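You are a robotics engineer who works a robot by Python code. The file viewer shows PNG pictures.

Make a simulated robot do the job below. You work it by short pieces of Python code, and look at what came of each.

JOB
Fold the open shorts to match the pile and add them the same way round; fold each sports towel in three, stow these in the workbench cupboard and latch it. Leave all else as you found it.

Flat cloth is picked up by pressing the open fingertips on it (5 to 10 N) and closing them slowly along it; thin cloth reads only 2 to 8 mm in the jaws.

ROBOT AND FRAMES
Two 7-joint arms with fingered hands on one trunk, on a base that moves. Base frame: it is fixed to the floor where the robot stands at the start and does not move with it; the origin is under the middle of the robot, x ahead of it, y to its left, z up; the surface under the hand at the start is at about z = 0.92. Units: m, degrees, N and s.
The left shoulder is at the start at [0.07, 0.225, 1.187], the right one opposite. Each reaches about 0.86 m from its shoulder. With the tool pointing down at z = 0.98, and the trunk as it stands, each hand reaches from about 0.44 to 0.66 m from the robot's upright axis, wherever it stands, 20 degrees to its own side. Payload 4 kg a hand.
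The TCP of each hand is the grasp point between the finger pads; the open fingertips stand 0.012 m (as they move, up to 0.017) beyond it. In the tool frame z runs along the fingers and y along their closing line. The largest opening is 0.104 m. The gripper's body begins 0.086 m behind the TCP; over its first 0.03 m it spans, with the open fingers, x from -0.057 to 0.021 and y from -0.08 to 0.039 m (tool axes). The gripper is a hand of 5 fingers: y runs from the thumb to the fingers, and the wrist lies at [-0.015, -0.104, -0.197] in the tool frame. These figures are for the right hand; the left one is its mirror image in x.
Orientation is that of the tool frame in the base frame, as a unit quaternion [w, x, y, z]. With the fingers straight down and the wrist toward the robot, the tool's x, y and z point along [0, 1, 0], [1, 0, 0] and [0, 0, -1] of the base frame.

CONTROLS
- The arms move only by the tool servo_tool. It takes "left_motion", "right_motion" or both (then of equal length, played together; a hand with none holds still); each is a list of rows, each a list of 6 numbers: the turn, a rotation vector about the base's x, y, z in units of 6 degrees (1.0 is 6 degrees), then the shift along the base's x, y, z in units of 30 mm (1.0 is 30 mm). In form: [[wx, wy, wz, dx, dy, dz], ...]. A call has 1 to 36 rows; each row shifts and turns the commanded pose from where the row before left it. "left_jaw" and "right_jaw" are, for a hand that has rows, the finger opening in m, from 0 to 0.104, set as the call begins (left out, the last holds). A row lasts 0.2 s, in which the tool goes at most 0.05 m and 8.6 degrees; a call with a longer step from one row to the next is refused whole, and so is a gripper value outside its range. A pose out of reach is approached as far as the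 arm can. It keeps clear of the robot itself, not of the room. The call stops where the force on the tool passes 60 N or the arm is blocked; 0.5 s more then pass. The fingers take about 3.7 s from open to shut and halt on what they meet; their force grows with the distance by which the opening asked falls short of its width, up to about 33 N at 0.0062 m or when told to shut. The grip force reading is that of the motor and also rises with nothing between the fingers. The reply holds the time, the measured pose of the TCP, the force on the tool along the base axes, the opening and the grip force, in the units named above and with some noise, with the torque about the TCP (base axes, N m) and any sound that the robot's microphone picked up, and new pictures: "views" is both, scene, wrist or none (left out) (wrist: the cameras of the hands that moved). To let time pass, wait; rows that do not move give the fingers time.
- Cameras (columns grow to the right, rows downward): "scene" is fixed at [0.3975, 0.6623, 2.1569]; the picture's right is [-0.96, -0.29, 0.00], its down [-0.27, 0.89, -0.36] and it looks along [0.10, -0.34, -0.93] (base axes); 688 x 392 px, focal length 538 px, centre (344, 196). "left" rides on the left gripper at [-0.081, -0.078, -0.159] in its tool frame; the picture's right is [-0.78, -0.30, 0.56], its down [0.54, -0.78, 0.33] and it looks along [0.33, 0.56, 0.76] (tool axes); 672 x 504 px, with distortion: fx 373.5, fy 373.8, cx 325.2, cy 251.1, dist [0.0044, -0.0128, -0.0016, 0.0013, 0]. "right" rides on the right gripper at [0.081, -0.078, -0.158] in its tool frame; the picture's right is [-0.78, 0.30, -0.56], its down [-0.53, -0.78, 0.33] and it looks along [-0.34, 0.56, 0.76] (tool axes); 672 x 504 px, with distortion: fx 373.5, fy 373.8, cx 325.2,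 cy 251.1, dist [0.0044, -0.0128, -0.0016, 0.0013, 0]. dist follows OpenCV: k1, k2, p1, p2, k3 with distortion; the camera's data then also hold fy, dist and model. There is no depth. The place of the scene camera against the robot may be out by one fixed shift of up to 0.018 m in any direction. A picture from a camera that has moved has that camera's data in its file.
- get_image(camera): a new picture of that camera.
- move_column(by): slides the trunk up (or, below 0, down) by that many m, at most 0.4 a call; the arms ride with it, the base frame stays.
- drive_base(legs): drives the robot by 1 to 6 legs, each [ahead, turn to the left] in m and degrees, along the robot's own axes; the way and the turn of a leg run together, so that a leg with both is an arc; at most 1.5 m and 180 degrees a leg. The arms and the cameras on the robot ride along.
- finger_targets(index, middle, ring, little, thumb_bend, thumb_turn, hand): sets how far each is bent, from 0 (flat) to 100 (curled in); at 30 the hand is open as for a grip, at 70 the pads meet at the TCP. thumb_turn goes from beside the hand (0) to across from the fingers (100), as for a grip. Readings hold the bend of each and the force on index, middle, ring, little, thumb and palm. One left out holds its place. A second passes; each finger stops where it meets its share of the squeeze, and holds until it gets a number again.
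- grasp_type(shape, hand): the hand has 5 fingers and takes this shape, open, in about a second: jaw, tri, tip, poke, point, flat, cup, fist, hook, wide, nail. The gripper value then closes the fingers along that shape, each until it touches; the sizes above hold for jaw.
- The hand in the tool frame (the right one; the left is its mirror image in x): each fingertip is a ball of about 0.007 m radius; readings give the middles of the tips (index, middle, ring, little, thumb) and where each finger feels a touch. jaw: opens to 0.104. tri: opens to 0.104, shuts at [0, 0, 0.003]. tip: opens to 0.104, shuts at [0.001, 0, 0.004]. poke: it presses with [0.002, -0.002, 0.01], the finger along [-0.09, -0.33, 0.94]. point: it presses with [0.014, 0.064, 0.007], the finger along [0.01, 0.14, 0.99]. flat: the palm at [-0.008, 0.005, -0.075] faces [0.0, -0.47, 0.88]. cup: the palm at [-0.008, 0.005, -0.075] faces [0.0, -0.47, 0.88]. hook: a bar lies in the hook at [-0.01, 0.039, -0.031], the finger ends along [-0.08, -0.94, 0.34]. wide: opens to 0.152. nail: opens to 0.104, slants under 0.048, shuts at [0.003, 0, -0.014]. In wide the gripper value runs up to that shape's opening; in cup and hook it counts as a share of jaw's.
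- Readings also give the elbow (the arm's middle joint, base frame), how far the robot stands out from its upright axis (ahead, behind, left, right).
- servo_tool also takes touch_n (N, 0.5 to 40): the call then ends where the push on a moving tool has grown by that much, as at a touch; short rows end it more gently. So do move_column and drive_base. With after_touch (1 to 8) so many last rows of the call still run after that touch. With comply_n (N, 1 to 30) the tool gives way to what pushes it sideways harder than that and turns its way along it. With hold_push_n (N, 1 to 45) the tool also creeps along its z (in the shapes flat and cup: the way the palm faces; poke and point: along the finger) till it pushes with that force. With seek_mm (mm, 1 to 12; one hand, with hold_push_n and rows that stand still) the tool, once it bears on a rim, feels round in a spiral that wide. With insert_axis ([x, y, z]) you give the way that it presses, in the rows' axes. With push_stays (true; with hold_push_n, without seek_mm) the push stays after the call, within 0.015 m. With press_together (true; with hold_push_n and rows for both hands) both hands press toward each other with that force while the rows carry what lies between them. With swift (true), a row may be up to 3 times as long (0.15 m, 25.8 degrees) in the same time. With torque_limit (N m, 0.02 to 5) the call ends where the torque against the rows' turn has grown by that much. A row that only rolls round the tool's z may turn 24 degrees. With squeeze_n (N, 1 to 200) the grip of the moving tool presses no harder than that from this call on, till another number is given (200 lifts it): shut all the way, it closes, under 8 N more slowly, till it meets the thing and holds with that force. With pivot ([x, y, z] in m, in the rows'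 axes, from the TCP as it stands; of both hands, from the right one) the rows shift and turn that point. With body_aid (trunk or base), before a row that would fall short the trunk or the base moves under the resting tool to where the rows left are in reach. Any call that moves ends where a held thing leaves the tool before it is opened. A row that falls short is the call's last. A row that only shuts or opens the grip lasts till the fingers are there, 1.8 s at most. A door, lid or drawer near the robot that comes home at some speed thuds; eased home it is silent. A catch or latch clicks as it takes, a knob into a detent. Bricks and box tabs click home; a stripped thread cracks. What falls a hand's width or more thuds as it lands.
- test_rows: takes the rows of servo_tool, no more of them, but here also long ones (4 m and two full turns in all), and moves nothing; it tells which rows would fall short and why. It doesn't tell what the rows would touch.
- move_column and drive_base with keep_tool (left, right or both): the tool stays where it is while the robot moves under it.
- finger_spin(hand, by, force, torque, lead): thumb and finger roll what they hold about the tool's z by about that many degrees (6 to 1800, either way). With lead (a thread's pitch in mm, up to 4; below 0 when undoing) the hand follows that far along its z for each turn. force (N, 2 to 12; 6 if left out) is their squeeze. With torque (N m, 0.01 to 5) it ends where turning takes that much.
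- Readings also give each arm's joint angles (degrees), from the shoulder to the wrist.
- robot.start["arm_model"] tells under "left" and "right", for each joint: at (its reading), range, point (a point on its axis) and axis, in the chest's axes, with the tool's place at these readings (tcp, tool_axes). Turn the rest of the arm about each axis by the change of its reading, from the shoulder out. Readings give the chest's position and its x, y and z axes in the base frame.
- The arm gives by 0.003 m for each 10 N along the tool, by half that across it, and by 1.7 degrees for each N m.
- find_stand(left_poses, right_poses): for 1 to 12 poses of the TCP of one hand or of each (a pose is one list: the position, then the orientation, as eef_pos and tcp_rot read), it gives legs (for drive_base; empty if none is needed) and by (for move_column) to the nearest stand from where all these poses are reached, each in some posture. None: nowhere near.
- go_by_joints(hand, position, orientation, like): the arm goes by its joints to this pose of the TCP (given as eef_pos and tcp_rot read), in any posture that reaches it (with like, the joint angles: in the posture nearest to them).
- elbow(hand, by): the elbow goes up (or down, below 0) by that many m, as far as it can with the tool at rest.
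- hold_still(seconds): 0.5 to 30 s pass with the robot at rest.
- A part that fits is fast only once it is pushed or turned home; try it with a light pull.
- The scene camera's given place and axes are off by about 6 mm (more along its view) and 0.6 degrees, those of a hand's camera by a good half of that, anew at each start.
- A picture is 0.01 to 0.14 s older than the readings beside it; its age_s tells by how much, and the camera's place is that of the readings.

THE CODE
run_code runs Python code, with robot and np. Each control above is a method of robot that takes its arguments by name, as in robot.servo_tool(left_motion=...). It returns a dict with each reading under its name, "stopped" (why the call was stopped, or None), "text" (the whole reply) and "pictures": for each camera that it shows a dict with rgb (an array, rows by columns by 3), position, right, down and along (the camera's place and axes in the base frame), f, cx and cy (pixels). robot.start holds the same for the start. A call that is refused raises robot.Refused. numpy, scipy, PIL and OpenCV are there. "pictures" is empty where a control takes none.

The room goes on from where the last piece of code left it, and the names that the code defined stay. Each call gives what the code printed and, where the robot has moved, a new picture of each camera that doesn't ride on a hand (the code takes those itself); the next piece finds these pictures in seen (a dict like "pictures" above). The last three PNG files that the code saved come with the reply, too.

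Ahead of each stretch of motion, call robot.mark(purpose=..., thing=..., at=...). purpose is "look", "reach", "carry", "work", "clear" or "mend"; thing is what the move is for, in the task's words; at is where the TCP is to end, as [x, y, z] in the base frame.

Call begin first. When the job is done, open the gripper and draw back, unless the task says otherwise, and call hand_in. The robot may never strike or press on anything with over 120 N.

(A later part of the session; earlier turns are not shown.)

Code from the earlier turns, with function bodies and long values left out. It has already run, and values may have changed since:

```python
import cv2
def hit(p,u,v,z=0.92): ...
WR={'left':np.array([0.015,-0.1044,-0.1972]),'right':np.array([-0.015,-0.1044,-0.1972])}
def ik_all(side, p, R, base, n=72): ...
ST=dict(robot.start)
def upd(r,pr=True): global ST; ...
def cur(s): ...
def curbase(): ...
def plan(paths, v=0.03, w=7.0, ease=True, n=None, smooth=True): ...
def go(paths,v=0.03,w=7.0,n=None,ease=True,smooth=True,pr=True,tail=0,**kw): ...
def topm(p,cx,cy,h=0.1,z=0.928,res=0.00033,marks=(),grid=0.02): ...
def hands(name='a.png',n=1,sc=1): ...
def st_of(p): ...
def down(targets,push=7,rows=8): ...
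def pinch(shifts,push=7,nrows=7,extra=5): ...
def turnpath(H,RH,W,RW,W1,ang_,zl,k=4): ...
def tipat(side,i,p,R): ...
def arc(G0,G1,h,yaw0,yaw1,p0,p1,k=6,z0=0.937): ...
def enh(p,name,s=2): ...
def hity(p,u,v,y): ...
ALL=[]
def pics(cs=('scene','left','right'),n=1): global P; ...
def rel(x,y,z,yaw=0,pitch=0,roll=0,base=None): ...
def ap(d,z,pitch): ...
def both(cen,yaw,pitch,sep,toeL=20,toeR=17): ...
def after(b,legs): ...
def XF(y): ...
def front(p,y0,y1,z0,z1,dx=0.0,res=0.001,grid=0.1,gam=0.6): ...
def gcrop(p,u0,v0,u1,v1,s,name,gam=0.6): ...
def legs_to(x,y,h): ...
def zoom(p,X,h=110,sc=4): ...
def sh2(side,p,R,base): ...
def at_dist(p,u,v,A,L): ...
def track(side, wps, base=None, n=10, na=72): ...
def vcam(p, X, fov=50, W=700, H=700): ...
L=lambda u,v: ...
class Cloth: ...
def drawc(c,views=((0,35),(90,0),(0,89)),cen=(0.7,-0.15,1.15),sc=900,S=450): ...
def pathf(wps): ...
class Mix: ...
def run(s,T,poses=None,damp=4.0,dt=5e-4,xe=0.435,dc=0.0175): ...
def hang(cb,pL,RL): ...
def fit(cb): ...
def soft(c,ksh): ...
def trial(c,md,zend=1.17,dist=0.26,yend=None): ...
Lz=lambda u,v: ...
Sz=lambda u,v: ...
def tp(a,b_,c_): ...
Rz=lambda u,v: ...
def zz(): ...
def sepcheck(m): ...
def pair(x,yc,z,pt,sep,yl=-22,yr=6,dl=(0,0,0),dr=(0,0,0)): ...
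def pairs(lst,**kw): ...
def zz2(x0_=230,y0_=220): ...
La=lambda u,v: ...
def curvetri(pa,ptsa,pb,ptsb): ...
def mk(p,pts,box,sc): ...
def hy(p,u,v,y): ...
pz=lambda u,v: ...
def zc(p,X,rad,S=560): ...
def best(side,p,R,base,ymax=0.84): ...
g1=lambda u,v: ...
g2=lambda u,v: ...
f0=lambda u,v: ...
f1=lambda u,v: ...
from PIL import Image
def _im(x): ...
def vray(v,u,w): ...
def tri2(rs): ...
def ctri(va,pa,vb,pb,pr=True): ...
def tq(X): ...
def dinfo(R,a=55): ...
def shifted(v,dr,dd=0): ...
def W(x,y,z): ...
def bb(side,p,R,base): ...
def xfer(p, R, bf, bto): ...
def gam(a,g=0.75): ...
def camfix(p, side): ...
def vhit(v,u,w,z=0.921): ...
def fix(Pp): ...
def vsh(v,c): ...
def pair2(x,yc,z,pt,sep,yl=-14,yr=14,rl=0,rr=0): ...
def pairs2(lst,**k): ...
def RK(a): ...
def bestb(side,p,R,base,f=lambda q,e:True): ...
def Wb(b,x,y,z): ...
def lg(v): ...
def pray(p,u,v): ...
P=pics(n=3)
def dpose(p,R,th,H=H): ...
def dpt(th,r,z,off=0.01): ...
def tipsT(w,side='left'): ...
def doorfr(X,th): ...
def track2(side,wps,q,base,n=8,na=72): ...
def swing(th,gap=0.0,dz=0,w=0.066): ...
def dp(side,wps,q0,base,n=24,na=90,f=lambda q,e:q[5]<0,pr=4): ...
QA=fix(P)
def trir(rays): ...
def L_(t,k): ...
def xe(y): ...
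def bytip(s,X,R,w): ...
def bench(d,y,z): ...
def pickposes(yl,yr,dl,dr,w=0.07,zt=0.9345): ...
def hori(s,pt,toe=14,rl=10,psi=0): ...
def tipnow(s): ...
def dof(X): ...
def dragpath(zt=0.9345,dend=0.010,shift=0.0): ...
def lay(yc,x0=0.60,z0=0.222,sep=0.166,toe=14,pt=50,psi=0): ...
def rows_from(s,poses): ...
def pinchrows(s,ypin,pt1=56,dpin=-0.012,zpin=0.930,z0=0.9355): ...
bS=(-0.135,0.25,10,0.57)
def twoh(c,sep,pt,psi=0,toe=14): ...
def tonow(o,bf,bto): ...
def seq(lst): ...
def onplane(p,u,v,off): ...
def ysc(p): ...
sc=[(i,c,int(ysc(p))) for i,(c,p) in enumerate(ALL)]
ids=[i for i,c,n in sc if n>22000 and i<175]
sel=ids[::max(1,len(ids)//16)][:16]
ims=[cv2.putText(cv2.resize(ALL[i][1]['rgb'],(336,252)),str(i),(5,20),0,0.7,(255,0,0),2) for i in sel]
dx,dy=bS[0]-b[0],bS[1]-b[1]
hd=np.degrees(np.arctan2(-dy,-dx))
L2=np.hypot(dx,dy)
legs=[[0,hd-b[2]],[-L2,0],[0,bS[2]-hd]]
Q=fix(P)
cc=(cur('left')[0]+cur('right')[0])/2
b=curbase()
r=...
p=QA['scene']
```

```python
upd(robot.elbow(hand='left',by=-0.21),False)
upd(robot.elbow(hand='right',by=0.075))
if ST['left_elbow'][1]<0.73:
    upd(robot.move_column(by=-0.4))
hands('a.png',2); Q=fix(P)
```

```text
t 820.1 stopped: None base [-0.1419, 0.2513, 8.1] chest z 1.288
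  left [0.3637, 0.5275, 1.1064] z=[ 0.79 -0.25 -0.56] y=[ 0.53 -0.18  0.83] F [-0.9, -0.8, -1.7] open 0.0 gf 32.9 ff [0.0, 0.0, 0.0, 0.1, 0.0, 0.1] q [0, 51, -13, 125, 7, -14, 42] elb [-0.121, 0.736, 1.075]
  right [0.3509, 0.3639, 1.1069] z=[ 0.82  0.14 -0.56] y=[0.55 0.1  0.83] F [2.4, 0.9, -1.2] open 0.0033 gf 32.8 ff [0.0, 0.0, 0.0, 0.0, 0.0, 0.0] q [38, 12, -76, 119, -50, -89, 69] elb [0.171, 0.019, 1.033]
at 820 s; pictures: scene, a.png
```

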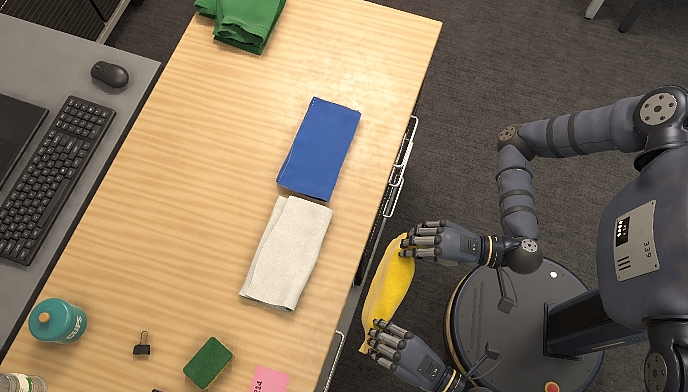

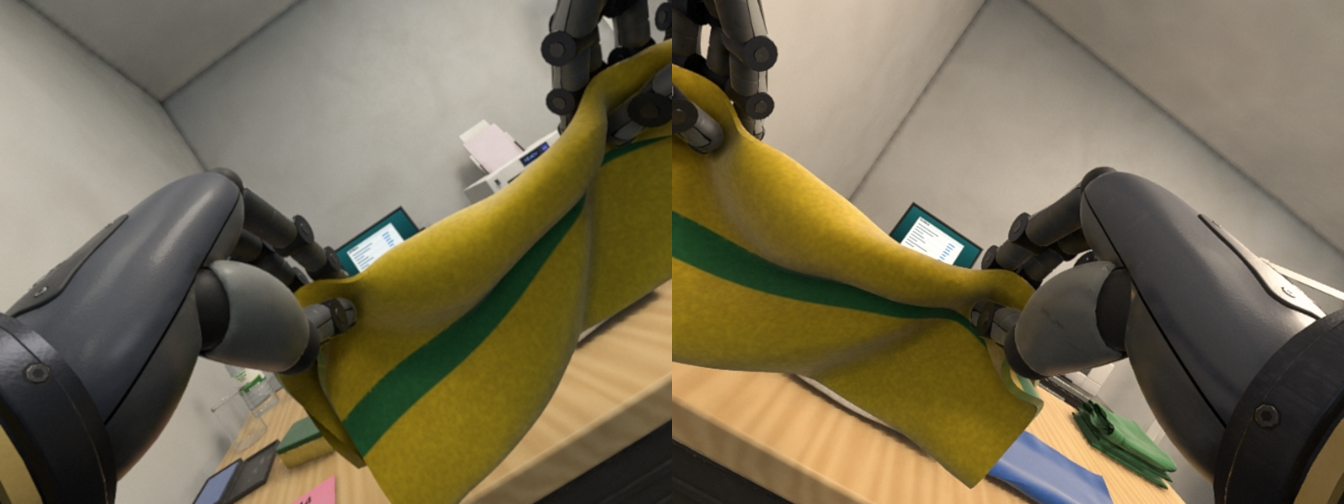

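```python
upd(robot.elbow(hand='left',by=-0.06)); print(ST['stands out'])
if ST['left_elbow'][1]<0.70:
    upd(robot.move_column(by=-0.4))
hands('a.png',2); Q=fix(P)
```

```text
t 821.5 stopped: None base [-0.1419, 0.2513, 8.1] chest z 1.2871
  left [0.364, 0.5272, 1.1064] z=[ 0.79 -0.25 -0.56] y=[ 0.54 -0.18  0.83] F [-0.7, -0.5, -2.0] open 0.0 gf 32.9 ff [0.0, 0.0, 0.0, 0.0, 0.0, 0.1] q [-3, 34, -2, 126, 48, -23, -9] elb [-0.124, 0.669, 1.014]
  right [0.3513, 0.3635, 1.1069] z=[ 0.82  0.14 -0.56] y=[0.55 0.1  0.83] F [1.8, 1.9, 0.1] open 0.0033 gf 32.6 ff [0.1, 0.1, 0.0, 0.0, 0.0, 0.1] q [38, 12, -76, 119, -49, -89, 68] elb [0.171, 0.02, 1.032]
[0.57, 0.27, 0.49, 0.34]
t 826.8 stopped: None base [-0.1419, 0.2513, 8.1] chest z 0.8882
  left [0.3639, 0.5268, 0.708] z=[ 0.79 -0.25 -0.56] y=[ 0.53 -0.18  0.83] F [-1.8, -1.0, -2.9] open 0.0 gf 32.9 ff [0.1, 0.0, 0.0, 0.0, 0.1, 0.0] q [-3, 34, -2, 126, 48, -23, -9] elb [-0.124, 0.668, 0.615]
  right [0.3511, 0.3632, 0.7082] z=[ 0.81  0.14 -0.56] y=[0.56 0.1  0.83] F [1.4, 1.7, 1.4] open 0.0033 gf 32.5 ff [0.0, 0.0, 0.0, 0.1, 0.0, 0.0] q [38, 12, -76, 119, -49, -89, 69] elb [0.172, 0.019, 0.634]
at 827 s; pictures: scene, a.png
```

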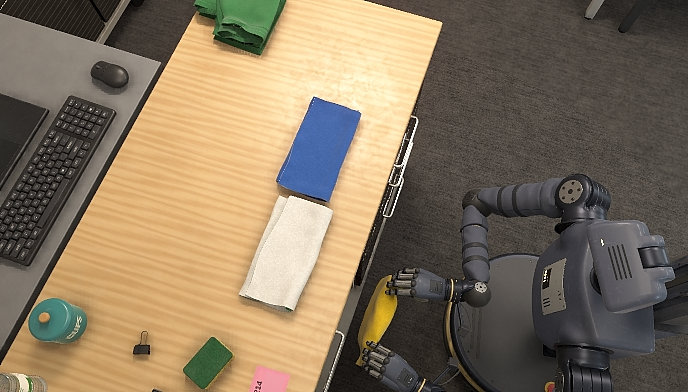

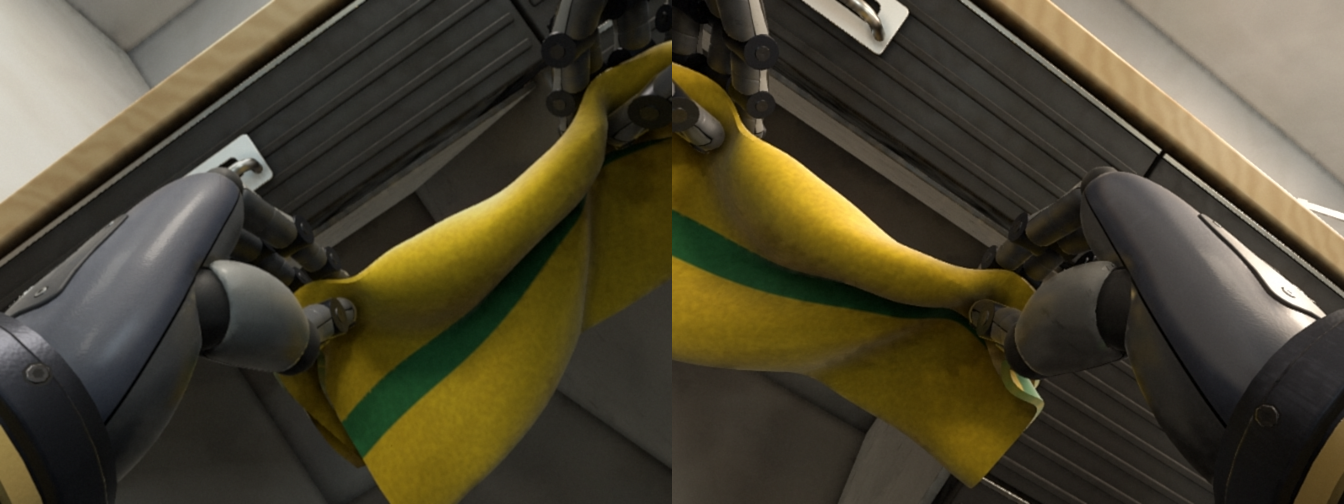

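```python
r=upd(robot.move_column(by=-0.28))
if not r['stopped']:
    r=upd(robot.drive_base(legs=[[0.11,6]]))
hands('a.png',2); Q=fix(P); b=curbase()
Image.fromarray(np.hstack([gam(P[c]['rgb'],0.65) for c in ('left','right')])).save('a.png')
```

```text
t 831.1 stopped: None base [-0.1419, 0.2513, 8.1] chest z 0.6077
  left [0.3636, 0.5271, 0.4272] z=[ 0.79 -0.25 -0.56] y=[ 0.53 -0.18  0.83] F [-1.0, 0.0, -2.5] open 0.0 gf 33.0 ff [0.0, 0.1, 0.0, 0.0, 0.0, 0.0] q [-3, 34, -2, 126, 48, -23, -8] elb [-0.124, 0.669, 0.335]
  right [0.3511, 0.3641, 0.4282] z=[ 0.81  0.14 -0.56] y=[0.56 0.1  0.83] F [0.3, 1.2, -0.1] open 0.0033 gf 32.9 ff [0.0, 0.0, 0.0, 0.0, 0.0, 0.1] q [38, 12, -76, 119, -49, -89, 68] elb [0.1719, 0.02, 0.354]
t 832.5 stopped: None base [-0.0337, 0.2751, 14.5] chest z 0.6077
  left [0.4379, 0.5998, 0.4264] z=[ 0.81 -0.16 -0.57] y=[ 0.55 -0.12  0.82] F [-0.6, -0.3, -2.5] open 0.0 gf 33.2 ff [0.1, 0.1, 0.1, 0.0, 0.1, 0.1] q [-3, 34, -2, 126, 48, -23, -9] elb [-0.062, 0.689, 0.335]
  right [0.4427, 0.4361, 0.4276] z=[ 0.8   0.22 -0.56] y=[0.54 0.16 0.83] F [-0.6, 1.3, -0.7] open 0.0033 gf 32.8 ff [0.1, 0.0, 0.1, 0.1, 0.0, 0.0] q [38, 12, -76, 119, -49, -89, 68] elb [0.3, 0.075, 0.354]
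at 833 s; pictures: scene, a.png
```

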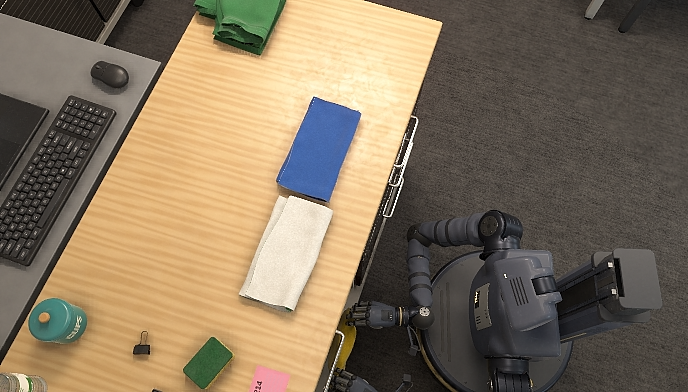

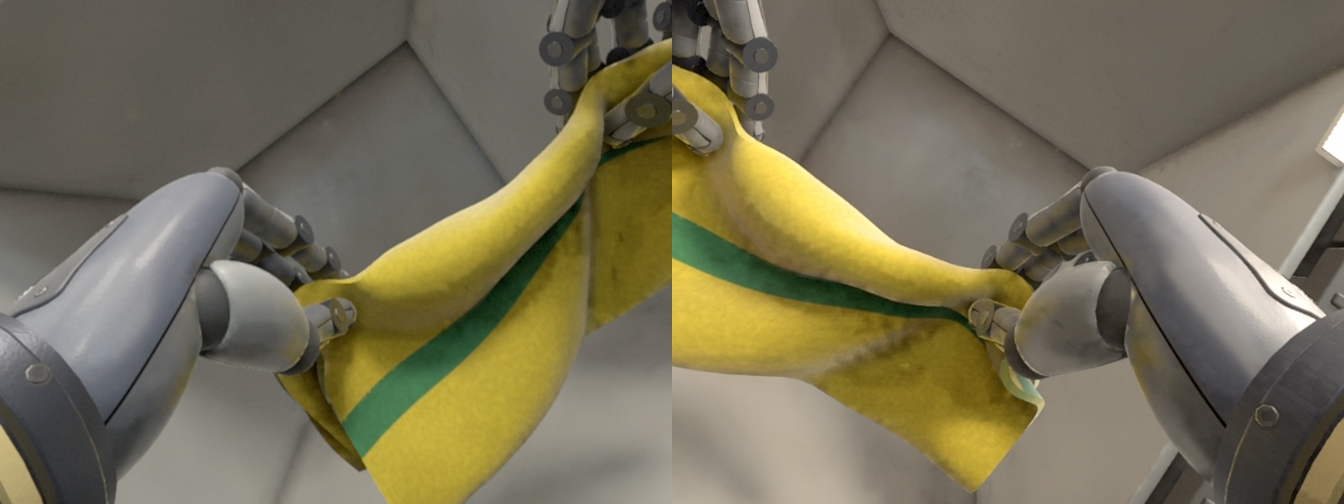

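```python
sep=0.166
def tw(x,z,pt,dzl=0,yc=0.52):
    o=twoh((x,yc-0.04*(x-0.6),z),sep,pt); o['left']=(o['left'][0]+[0,0,dzl],o['left'][1]); return o
lay1=[tw(0.60,0.40,56),tw(0.715,0.345,54,0.01),tw(0.685,0.305,54,0.012),tw(0.645,0.268,53,0.006)]
lay2=[tw(0.61,0.24,51),tw(0.598,0.222,50)]
m=plan(seq(lay1+lay2),v=0.022,w=6); t=robot.test_rows(**m)['text']; print(len(m['left_motion']),t[:200])
for s in ('left','right'): dp(s,[cur(s)]+seq(lay1+lay2)[s],ST[s+'_joint angles'],b,f=lambda q,e:True,pr=4)
if 'every row' in t:
    r=go(seq(lay1[:2]),v=0.028,w=6)
    r=go(seq(lay1[2:]),v=0.012,w=6)
    hands('a.png',2); Q=fix(P)
    Image.fromarray(np.hstack([gam(P[c]['rgb'],0.7) for c in ('left','right')])).save('a.png')
```

```text
24 every row is in reach
left fingertips at the last pose, as now bent (base frame): [[0.612, 0.592, 0.229], [0.614, 0.613, 0.226], [0.611, 0.628, 0.223], [0.606, 0.646, 0.232], [0.598, 0.6, 0.219]]
righ
    ([0.6, 0.6, 0.4], 37, [25, 14, -5, 89, 72, -31, -50], [0.1, 0.63, 0.32])
    ([0.72, 0.6, 0.36], 26, [45, 3, 0, 49, 88, -33, -85], [0.21, 0.59, 0.39])
    ([0.69, 0.6, 0.32], 26, [38, 3, 0, 54, 92, -33, -88], [0.18, 0.58, 0.36])
    ([0.65, 0.6, 0.27], 28, [30, 5, 1, 59, 94, -34, -91], [0.15, 0.58, 0.33])
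    ([0.61, 0.6, 0.24], 28, [24, 5, 2, 64, 94, -35, -91], [0.12, 0.58, 0.31])
    ([0.6, 0.6, 0.22], 29, [22, 6, 2, 64, 95, -35, -92], [0.11, 0.58, 0.31])
    ([0.6, 0.44, 0.4], 38, [46, 15, -70, 96, -42, -73, 82], [0.34, 0.07, 0.39])
    ([0.71, 0.43, 0.34], 33, [51, 10, -67, 67, -44, -53, 95], [0.35, 0.1, 0.41])
    ([0.68, 0.43, 0.31], 33, [46, 10, -68, 68, -50, -55, 99], [0.33, 0.1, 0.39])
    ([0.64, 0.44, 0.27], 33, [41, 10, -70, 70, -53, -59, 100], [0.31, 0.09, 0.36])
    ([0.61, 0.44, 0.24], 32, [37, 9, -71, 73, -55, -61, 99], [0.3, 0.09, 0.35])
    ([0.59, 0.44, 0.22], 32, [35, 9, -71, 72, -56, -62, 100], [0.29, 0.09, 0.34])
t 835.6 stopped: stopped in row 12 (right hand): the arm was blocked (forearm on something outside); the commanded pose is now the measured one base [-0.0338, 0.2751, 14.5] chest z 0.608
  left [0.6761, 0.6004, 0.376] z=[ 0.79 -0.23 -0.57] y=[ 0.55 -0.16  0.82] F [0.1, 1.0, -2.7] open 0.0 gf 33.1 ff [0.0, 0.0, 0.0, 0.0, 0.0, 0.0] q [62, 36, -77, 66, 67, 15, 4] elb [0.173, 0.74, 0.479]
  right [0.6662, 0.4386, 0.3725] z=[ 0.8   0.17 -0.58] y=[0.56 0.12 0.82] F [1.4, -1.2, 1.2] open 0.0033 gf 32.8 ff [0.0, 0.0, 0.1, 0.0, 0.0, 0.0] q [49, 12, -67, 79, -42, -60, 88] elb [0.343, 0.087, 0.398]
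t 837.6 stopped: stopped in row 6 (right hand): the arm was blocked (forearm on something outside); the commanded pose is now the measured one base [-0.0335, 0.2751, 14.4] chest z 0.6076
  left [0.6858, 0.5984, 0.3452] z=[ 0.78 -0.23 -0.58] y=[ 0.55 -0.17  0.82] F [-2.3, -0.4, -4.4] open 0.0 gf 33.4 ff [0.1, 0.0, 0.1, 0.0, 0.1, 0.0] q [62, 32, -81, 59, 63, 19, 9] elb [0.188, 0.724, 0.473]
  right [0.6717, 0.445, 0.3397] z=[ 0.8   0.19 -0.57] y=[0.56 0.12 0.82] F [0.1, 0.7, 1.5] open 0.0033 gf 32.5 ff [0.1, 0.1, 0.0, 0.0, 0.0, 0.1] q [47, 10, -67, 72, -47, -56, 94] elb [0.336, 0.096, 0.39]
at 839 s; hardest press of base, trunk or arm so far: 58 N; pictures: scene, a.png
```

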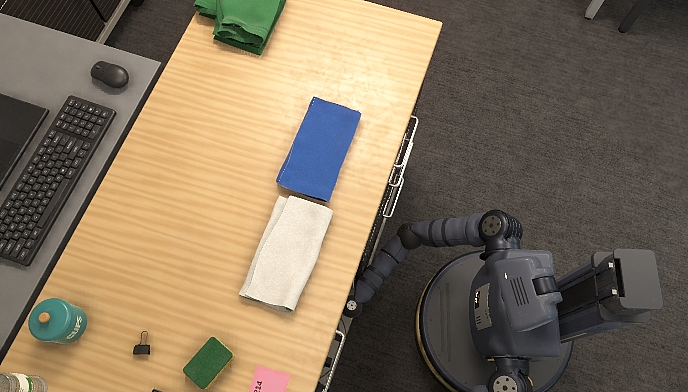

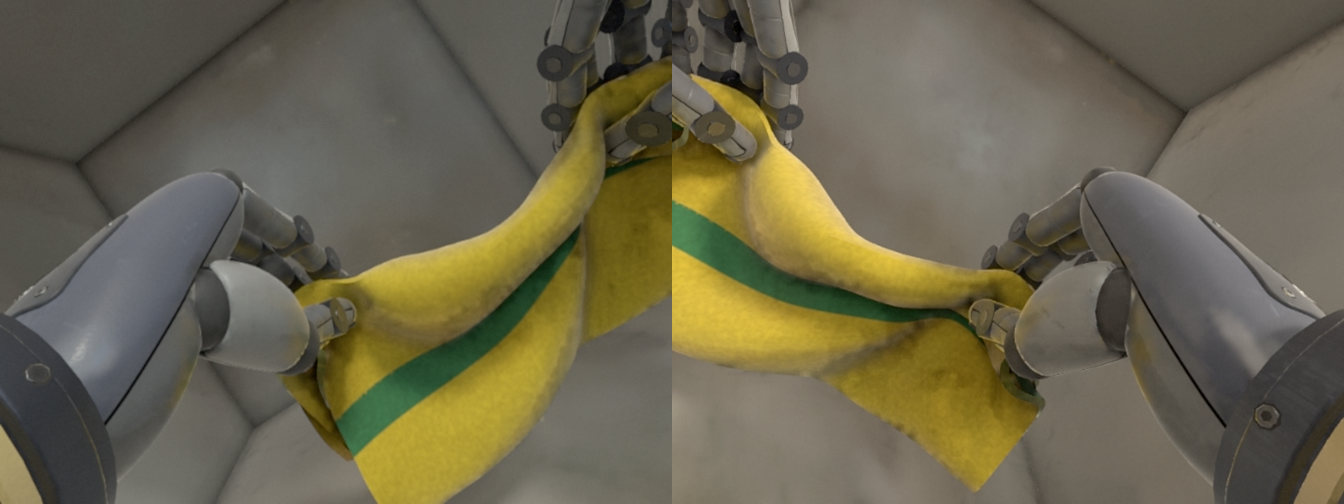

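```python
EDGE=np.array([0.457,0.29])
def fclear(e=None,w=None):
    if e is None:
        e=np.array(ST['right_elbow']); p,R=cur('right'); w=p+R@WR['right']
    a=e[:2]; d=w[:2]-a; t=np.clip((EDGE-a)@d/(d@d),0,1); return round(float(np.linalg.norm(a+t*d-EDGE)),3)
print('now',fclear())
robot.mark(purpose='mend',thing='yellow sports towel',at=[0.675,0.655,0.35])
o=tw(0.672,0.342,54,0.008,yc=0.575)
m=plan(seq([o]),v=0.012); t=robot.test_rows(**m)['text']; print(len(m['left_motion']),t[:100])
x=dp('right',[cur('right'),o['right']],ST['right_joint angles'],curbase(),f=lambda q,e:True,n=4,pr=4)
if 'every row' in t:
    r=go(seq([o]),v=0.012); print(fclear())
    hands('a.png',2); Q=fix(P)
    Image.fromarray(np.hstack([gam(P[c]['rgb'],0.7) for c in ('left','right')])).save('a.png')
```

```text
now 0.034
7 every row is in reach
left fingertips at the last pose, as now bent (base frame): [[0.685, 0.646, 0.
    ([0.67, 0.49, 0.34], 25, [49, 2, -67, 65, -47, -58, 93], [0.34, 0.14, 0.4])
t 840.8 stopped: None base [-0.0338, 0.2751, 14.5] chest z 0.608
  left [0.6759, 0.6549, 0.3479] z=[ 0.77 -0.23 -0.59] y=[ 0.57 -0.16  0.81] F [-1.3, -2.5, -3.7] open 0.0 gf 32.5 ff [0.1, 0.1, 0.0, 0.1, 0.0, 0.0] q [67, 36, -90, 55, 57, 25, 24] elb [0.181, 0.743, 0.498]
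  right [0.6712, 0.4883, 0.3396] z=[ 0.79  0.17 -0.59] y=[0.58 0.12 0.81] F [2.8, 2.8, 1.2] open 0.0033 gf 33.4 ff [0.0, 0.0, 0.0, 0.1, 0.0, 0.0] q [49, 1, -66, 63, -48, -57, 93] elb [0.332, 0.146, 0.397]
0.055
at 841 s; hardest press of base, trunk or arm so far: 58 N; pictures: scene, a.png
```

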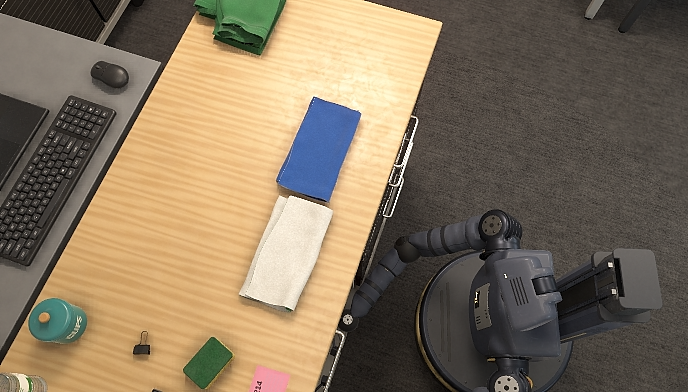

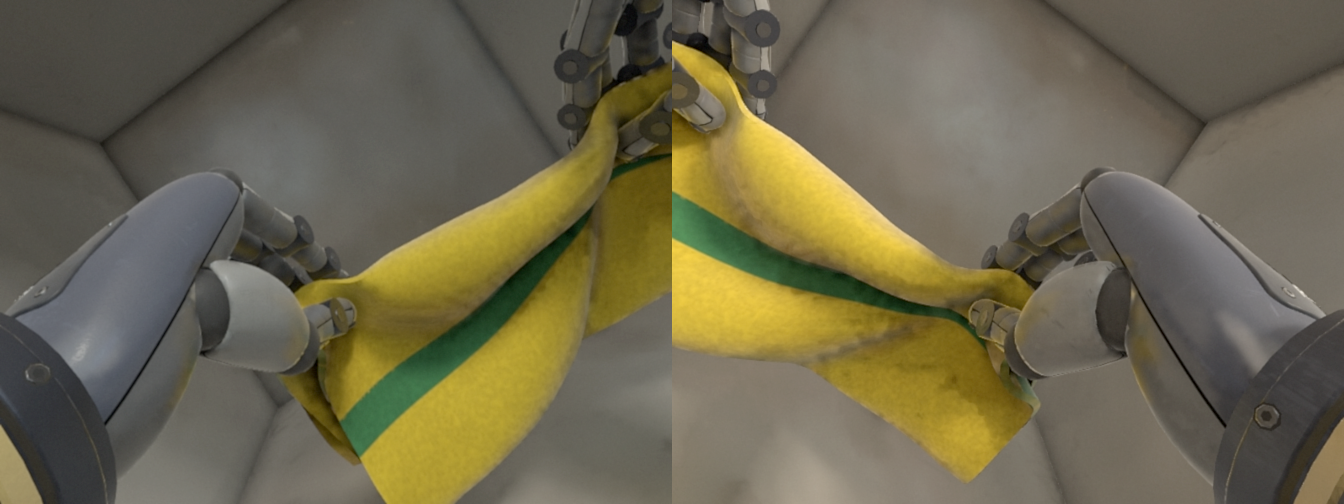

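```python
o,d=pray(Q['left'],275,405); print('floor corner',[(o+d*(x-o[0])/d[0]).round(3) for x in (1.10,1.115)])
robot.mark(purpose='carry',thing='yellow sports towel',at=[0.575,0.655,0.222])
lay1=[tw(0.664,0.322,54,0.012,0.575),tw(0.632,0.285,53,0.01,0.575),tw(0.602,0.255,52,0.003,0.575)]
m=plan(seq(lay1),v=0.011); t=robot.test_rows(**m)['text']; print(len(m['left_motion']),t[:100])
if 'every row' in t:
    r=go(seq(lay1),v=0.011); print(fclear())
    hands('a.png',2); Q=fix(P)
    Image.fromarray(np.hstack([gam(P[c]['rgb'],0.7) for c in ('left','right')])).save('a.png')
```

```text
floor corner [array([1.1  , 0.879, 0.21 ]), array([1.115, 0.885, 0.206])]
13 every row is in reach
left fingertips at the last pose, as now bent (base frame): [[0.615, 0.649, 0.
t 843.9 stopped: None base [-0.0338, 0.2751, 14.5] chest z 0.6075
  left [0.6052, 0.6586, 0.2583] z=[ 0.76 -0.22 -0.61] y=[ 0.59 -0.18  0.79] F [0.3, -2.8, -1.3] open 0.0 gf 32.5 ff [0.0, 0.0, 0.1, 0.0, 0.0, 0.1] q [55, 42, -87, 62, 61, 30, 12] elb [0.134, 0.757, 0.458]
  right [0.5989, 0.4918, 0.2549] z=[ 0.78  0.15 -0.61] y=[0.6  0.13 0.79] F [2.0, 2.8, 1.3] open 0.003 gf 32.9 ff [0.0, 0.0, 0.1, 0.0, 0.0, 0.0] q [40, 0, -72, 64, -56, -63, 100] elb [0.293, 0.145, 0.358]
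0.112
at 844 s; hardest press of base, trunk or arm so far: 58 N; pictures: scene, a.png
```

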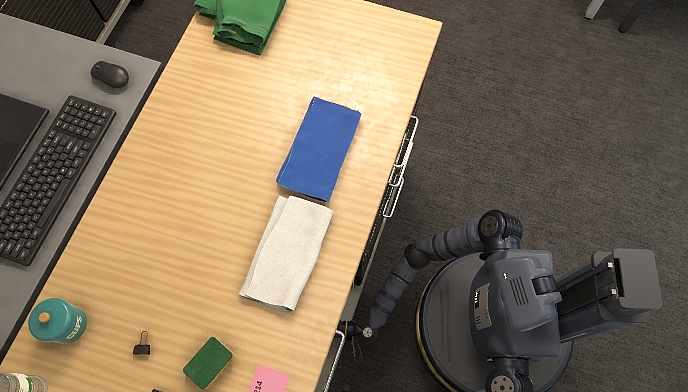

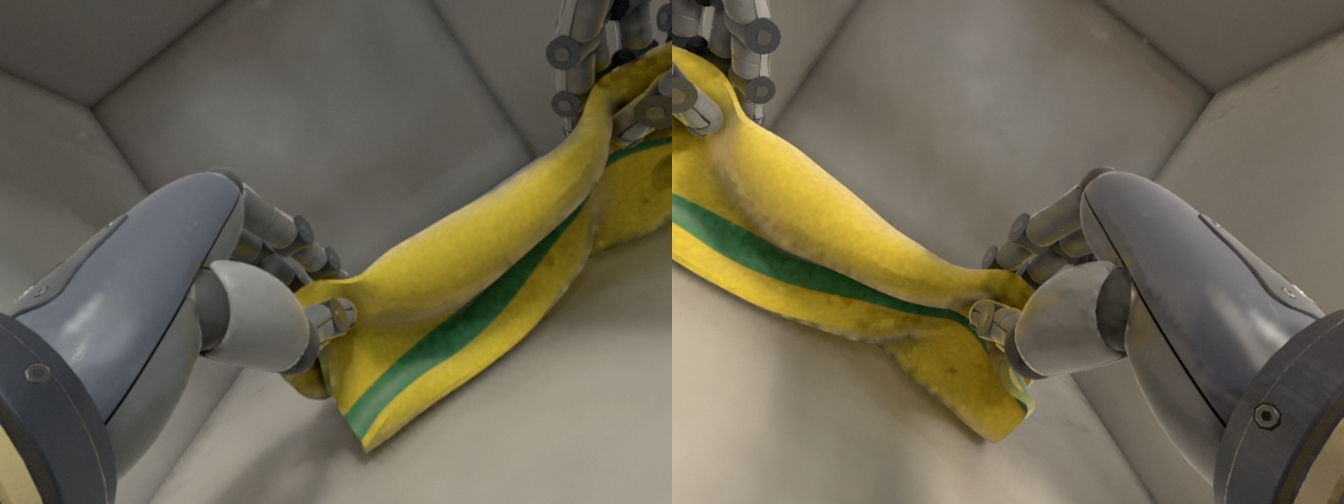

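```python
print([hit(Q['left'],u,v,0.213).round(3).tolist() for u,v in ((367,450),(450,392),(530,330),(590,252),(660,225))])
print([hit(Q['right'],u,v,0.213).round(3).tolist() for u,v in ((0,260),(90,308),(170,337),(215,348),(260,400),(318,441))])
print(trir([pray(Q['left'],592,252),pray(Q['right'],213,346)]))
Image.fromarray(np.hstack([gam(zc(Q[c],np.array([0.62,0.575,0.23]),0.17,672)['rgb'],0.7) for c in ('left','right')])).save('z.png')
```

```text
[[0.558, 0.674, 0.213], [0.56, 0.634, 0.213], [0.566, 0.593, 0.213], [0.596, 0.541, 0.213], [0.579, 0.52, 0.213]]
[[0.552, 0.605, 0.213], [0.557, 0.573, 0.213], [0.572, 0.543, 0.213], [0.588, 0.524, 0.213], [0.567, 0.497, 0.213], [0.563, 0.466, 0.213]]
(array([0.628, 0.524, 0.198]), [0.0007, 0.0007])
at 844 s; hardest press of base, trunk or arm so far: 58 N; pictures: z.png
```

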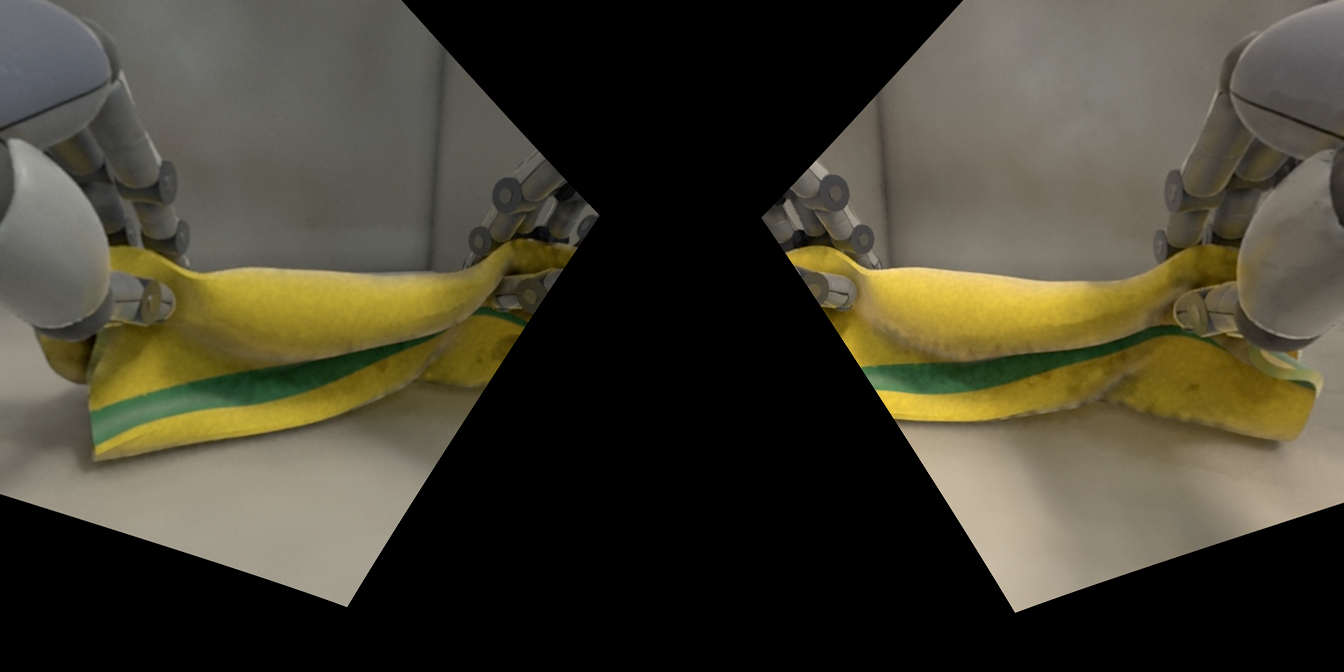

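```python
lay2=[tw(0.575,0.238,51,0,0.573),tw(0.553,0.225,50,0,0.572)]
m=plan(seq(lay2),v=0.009); t=robot.test_rows(**m)['text']; print(len(m['left_motion']),t[:100])
if 'every row' in t:
    r=go(seq(lay2),v=0.009); print(fclear())
    hands('a.png',2); Q=fix(P)
    Image.fromarray(np.hstack([gam(P[c]['rgb'],0.7) for c in ('left','right')])).save('a.png')
    Image.fromarray(np.hstack([gam(zc(Q[c],np.array([0.58,0.575,0.21]),0.15,672)['rgb'],0.7) for c in ('left','right')])).save('z.png')
```

```text
9 every row is in reach
left fingertips at the last pose, as now bent (base frame): [[0.567, 0.648, 0.
t 846.0 stopped: None base [-0.0338, 0.2751, 14.5] chest z 0.6085
  left [0.5562, 0.6567, 0.225] z=[ 0.74 -0.22 -0.64] y=[ 0.62 -0.17  0.77] F [1.0, -1.8, -1.8] open 0.0 gf 32.9 ff [0.0, 0.0, 0.1, 0.1, 0.0, 0.0] q [48, 46, -84, 69, 63, 30, 6] elb [0.097, 0.77, 0.447]
  right [0.5496, 0.4909, 0.2248] z=[ 0.75  0.16 -0.64] y=[0.63 0.13 0.76] F [2.5, 1.7, 2.6] open 0.0026 gf 32.8 ff [0.0, 0.0, 0.0, 0.0, 0.0, 0.0] q [35, 0, -75, 68, -56, -67, 100] elb [0.272, 0.136, 0.341]
0.146
at 846 s; hardest press of base, trunk or arm so far: 58 N; pictures: scene, a.png, z.png
```

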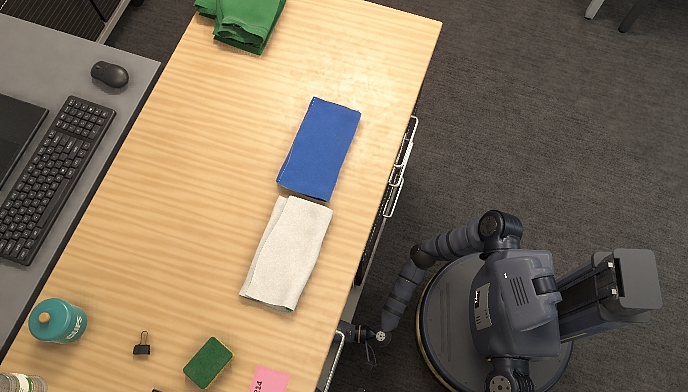

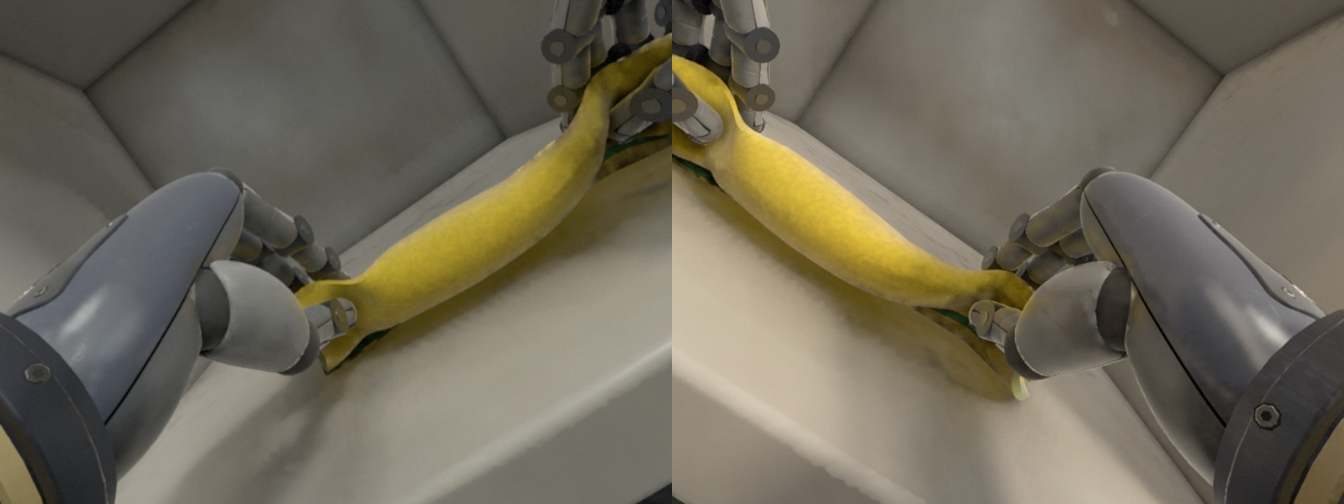

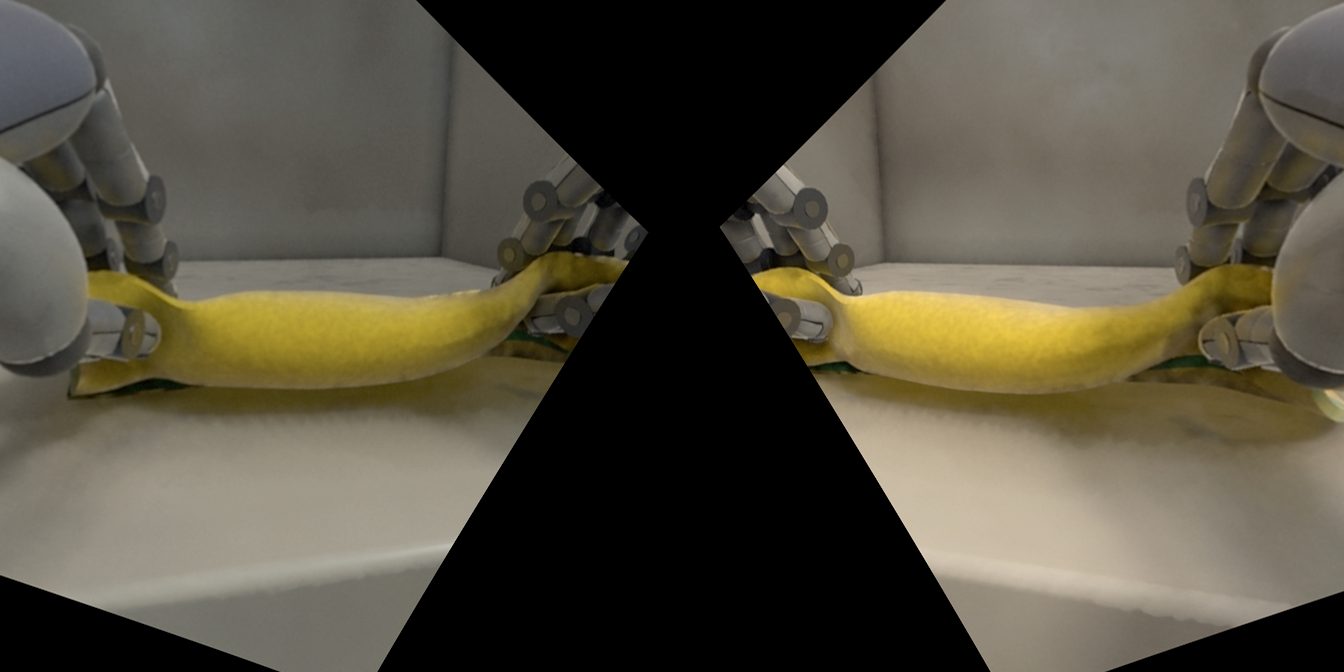

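```python
print([(z,hit(Q['left'],500,437,z).round(3),hit(Q['right'],100,425,z).round(3)) for z in (0.195,0.2,0.21)])
robot.mark(purpose='clear',thing='yellow sports towel',at=[0.50,0.66,0.33])
rel=[tw(0.551,0.230,50,0,0.572),tw(0.540,0.235,50,0,0.572),tw(0.522,0.238,50,0,0.572)]
out=[tw(0.505,0.27,42,0,0.555),tw(0.50,0.33,28,0,0.53)]
m=plan(seq(rel+out),v=0.012); t=robot.test_rows(**m)['text']; print(len(m['left_motion']),t[:200])
for s in ('left','right'): dp(s,[cur(s)]+seq(rel+out)[s],ST[s+'_joint angles'],curbase(),f=lambda q,e:True,n=9,pr=3)
if 'every row' in t:
    r=go(seq(rel),n=8,left_jaw=0.05,right_jaw=0.05); print(fclear())
    hands('a.png',2); Q=fix(P)
    Image.fromarray(np.hstack([gam(P[c]['rgb'],0.7) for c in ('left','right')])).save('a.png')
```

```text
[(0.195, array([0.457, 0.628, 0.195]), array([0.446, 0.538, 0.195])), (0.2, array([0.45 , 0.628, 0.2  ]), array([0.44 , 0.538, 0.2  ])), (0.21, array([0.437, 0.629, 0.21 ]), array([0.427, 0.537, 0.21 ]))]
14 every row is in reach
left fingertips at the last pose, as now bent (base frame): [[0.515, 0.607, 0.331], [0.516, 0.628, 0.33], [0.512, 0.644, 0.33], [0.512, 0.66, 0.342], [0.498, 0.615, 0.327]]
right
    ([0.55, 0.66, 0.23], 70, [38, 47, -67, 73, 48, 23, 12], [0.07, 0.77, 0.42])
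    ([0.52, 0.66, 0.24], 61, [27, 49, -52, 83, 34, 14, 20], [0.03, 0.77, 0.41])
    ([0.5, 0.62, 0.33], 39, [36, 54, -47, 105, 47, -29, 16], [0.04, 0.79, 0.45])
    ([0.54, 0.49, 0.23], 25, [35, 2, -76, 72, -55, -70, 98], [0.28, 0.13, 0.34])
    ([0.51, 0.49, 0.24], 26, [34, 3, -77, 80, -51, -74, 92], [0.27, 0.12, 0.34])
    ([0.5, 0.45, 0.33], 25, [43, 9, -69, 104, -18, -90, 70], [0.32, 0.1, 0.37])
t 848.7 stopped: None base [-0.0338, 0.2751, 14.5] chest z 0.6085
  left [0.5253, 0.6589, 0.2378] z=[ 0.73 -0.21 -0.65] y=[ 0.62 -0.19  0.76] F [0.4, -0.7, -3.4] open 0.0508 gf 0.0 ff [0.0, 0.0, 0.0, 0.0, 0.0, 0.0] q [45, 52, -81, 78, 65, 29, 1] elb [0.066, 0.787, 0.456]
  right [0.5179, 0.4931, 0.2391] z=[ 0.75  0.16 -0.64] y=[0.63 0.13 0.77] F [1.2, 0.0, -0.2] open 0.0505 gf 0.1 ff [0.1, 0.0, 0.0, 0.0, 0.1, 0.0] q [32, 1, -75, 75, -57, -71, 95] elb [0.261, 0.13, 0.333]
0.169
at 849 s; hardest press of base, trunk or arm so far: 58 N; pictures: scene, a.png
```

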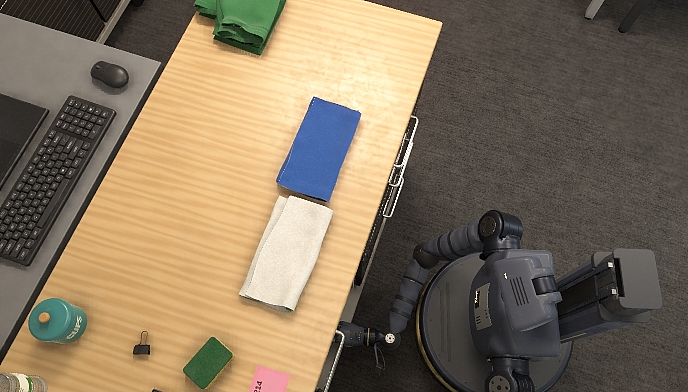

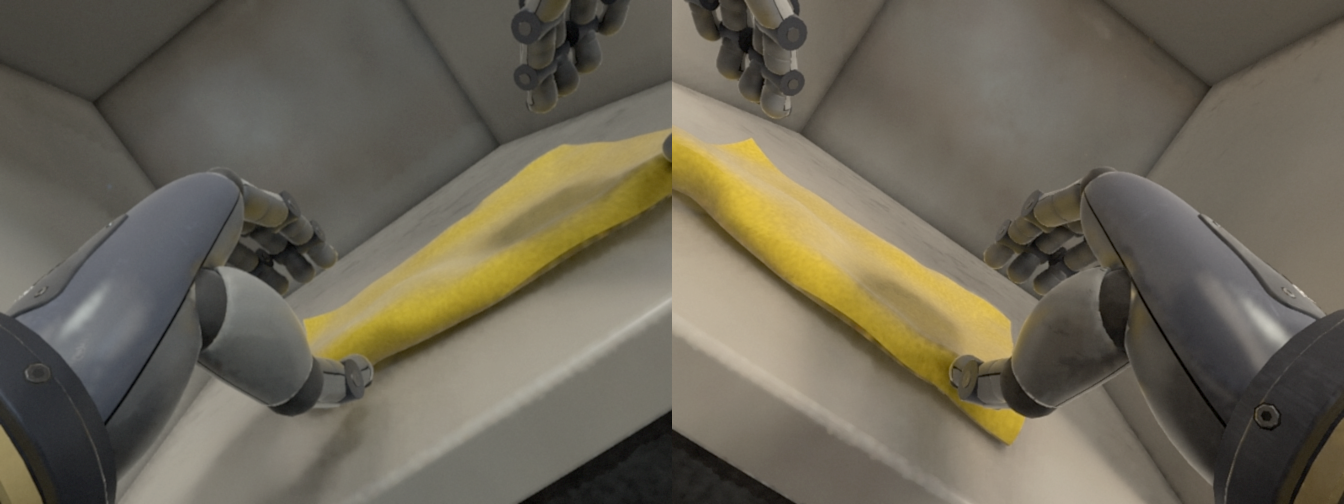

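```python
Qlow=Q
r=upd(robot.move_column(by=0.13))
hands('a.png',3); Q=fix(P)
Image.fromarray(np.hstack([gam(P[c]['rgb'],0.7) for c in ('left','right')])).save('a.png')
Image.fromarray(np.hstack([gam(topm(Q[c],0.6,0.575,0.17,0.212,0.0005),0.7) for c in ('left','right')])).save('t.png')
```

```text
t 850.8 stopped: None base [-0.0338, 0.2751, 14.5] chest z 0.7385
  left [0.5244, 0.6592, 0.3671] z=[ 0.73 -0.21 -0.65] y=[ 0.62 -0.18  0.76] F [-1.6, -0.1, -3.6] open 0.0508 gf 0.1 ff [0.1, 0.1, 0.0, 0.0, 0.1, 0.0] q [46, 52, -83, 78, 66, 29, 1] elb [0.067, 0.788, 0.589]
  right [0.5181, 0.4932, 0.3684] z=[ 0.75  0.16 -0.65] y=[0.63 0.13 0.76] F [-0.2, 1.6, 2.3] open 0.0505 gf 0.1 ff [0.1, 0.1, 0.0, 0.1, 0.1, 0.1] q [33, 1, -76, 75, -56, -72, 95] elb [0.263, 0.13, 0.464]
at 851 s; hardest press of base, trunk or arm so far: 58 N; pictures: scene, a.png, t.png
```

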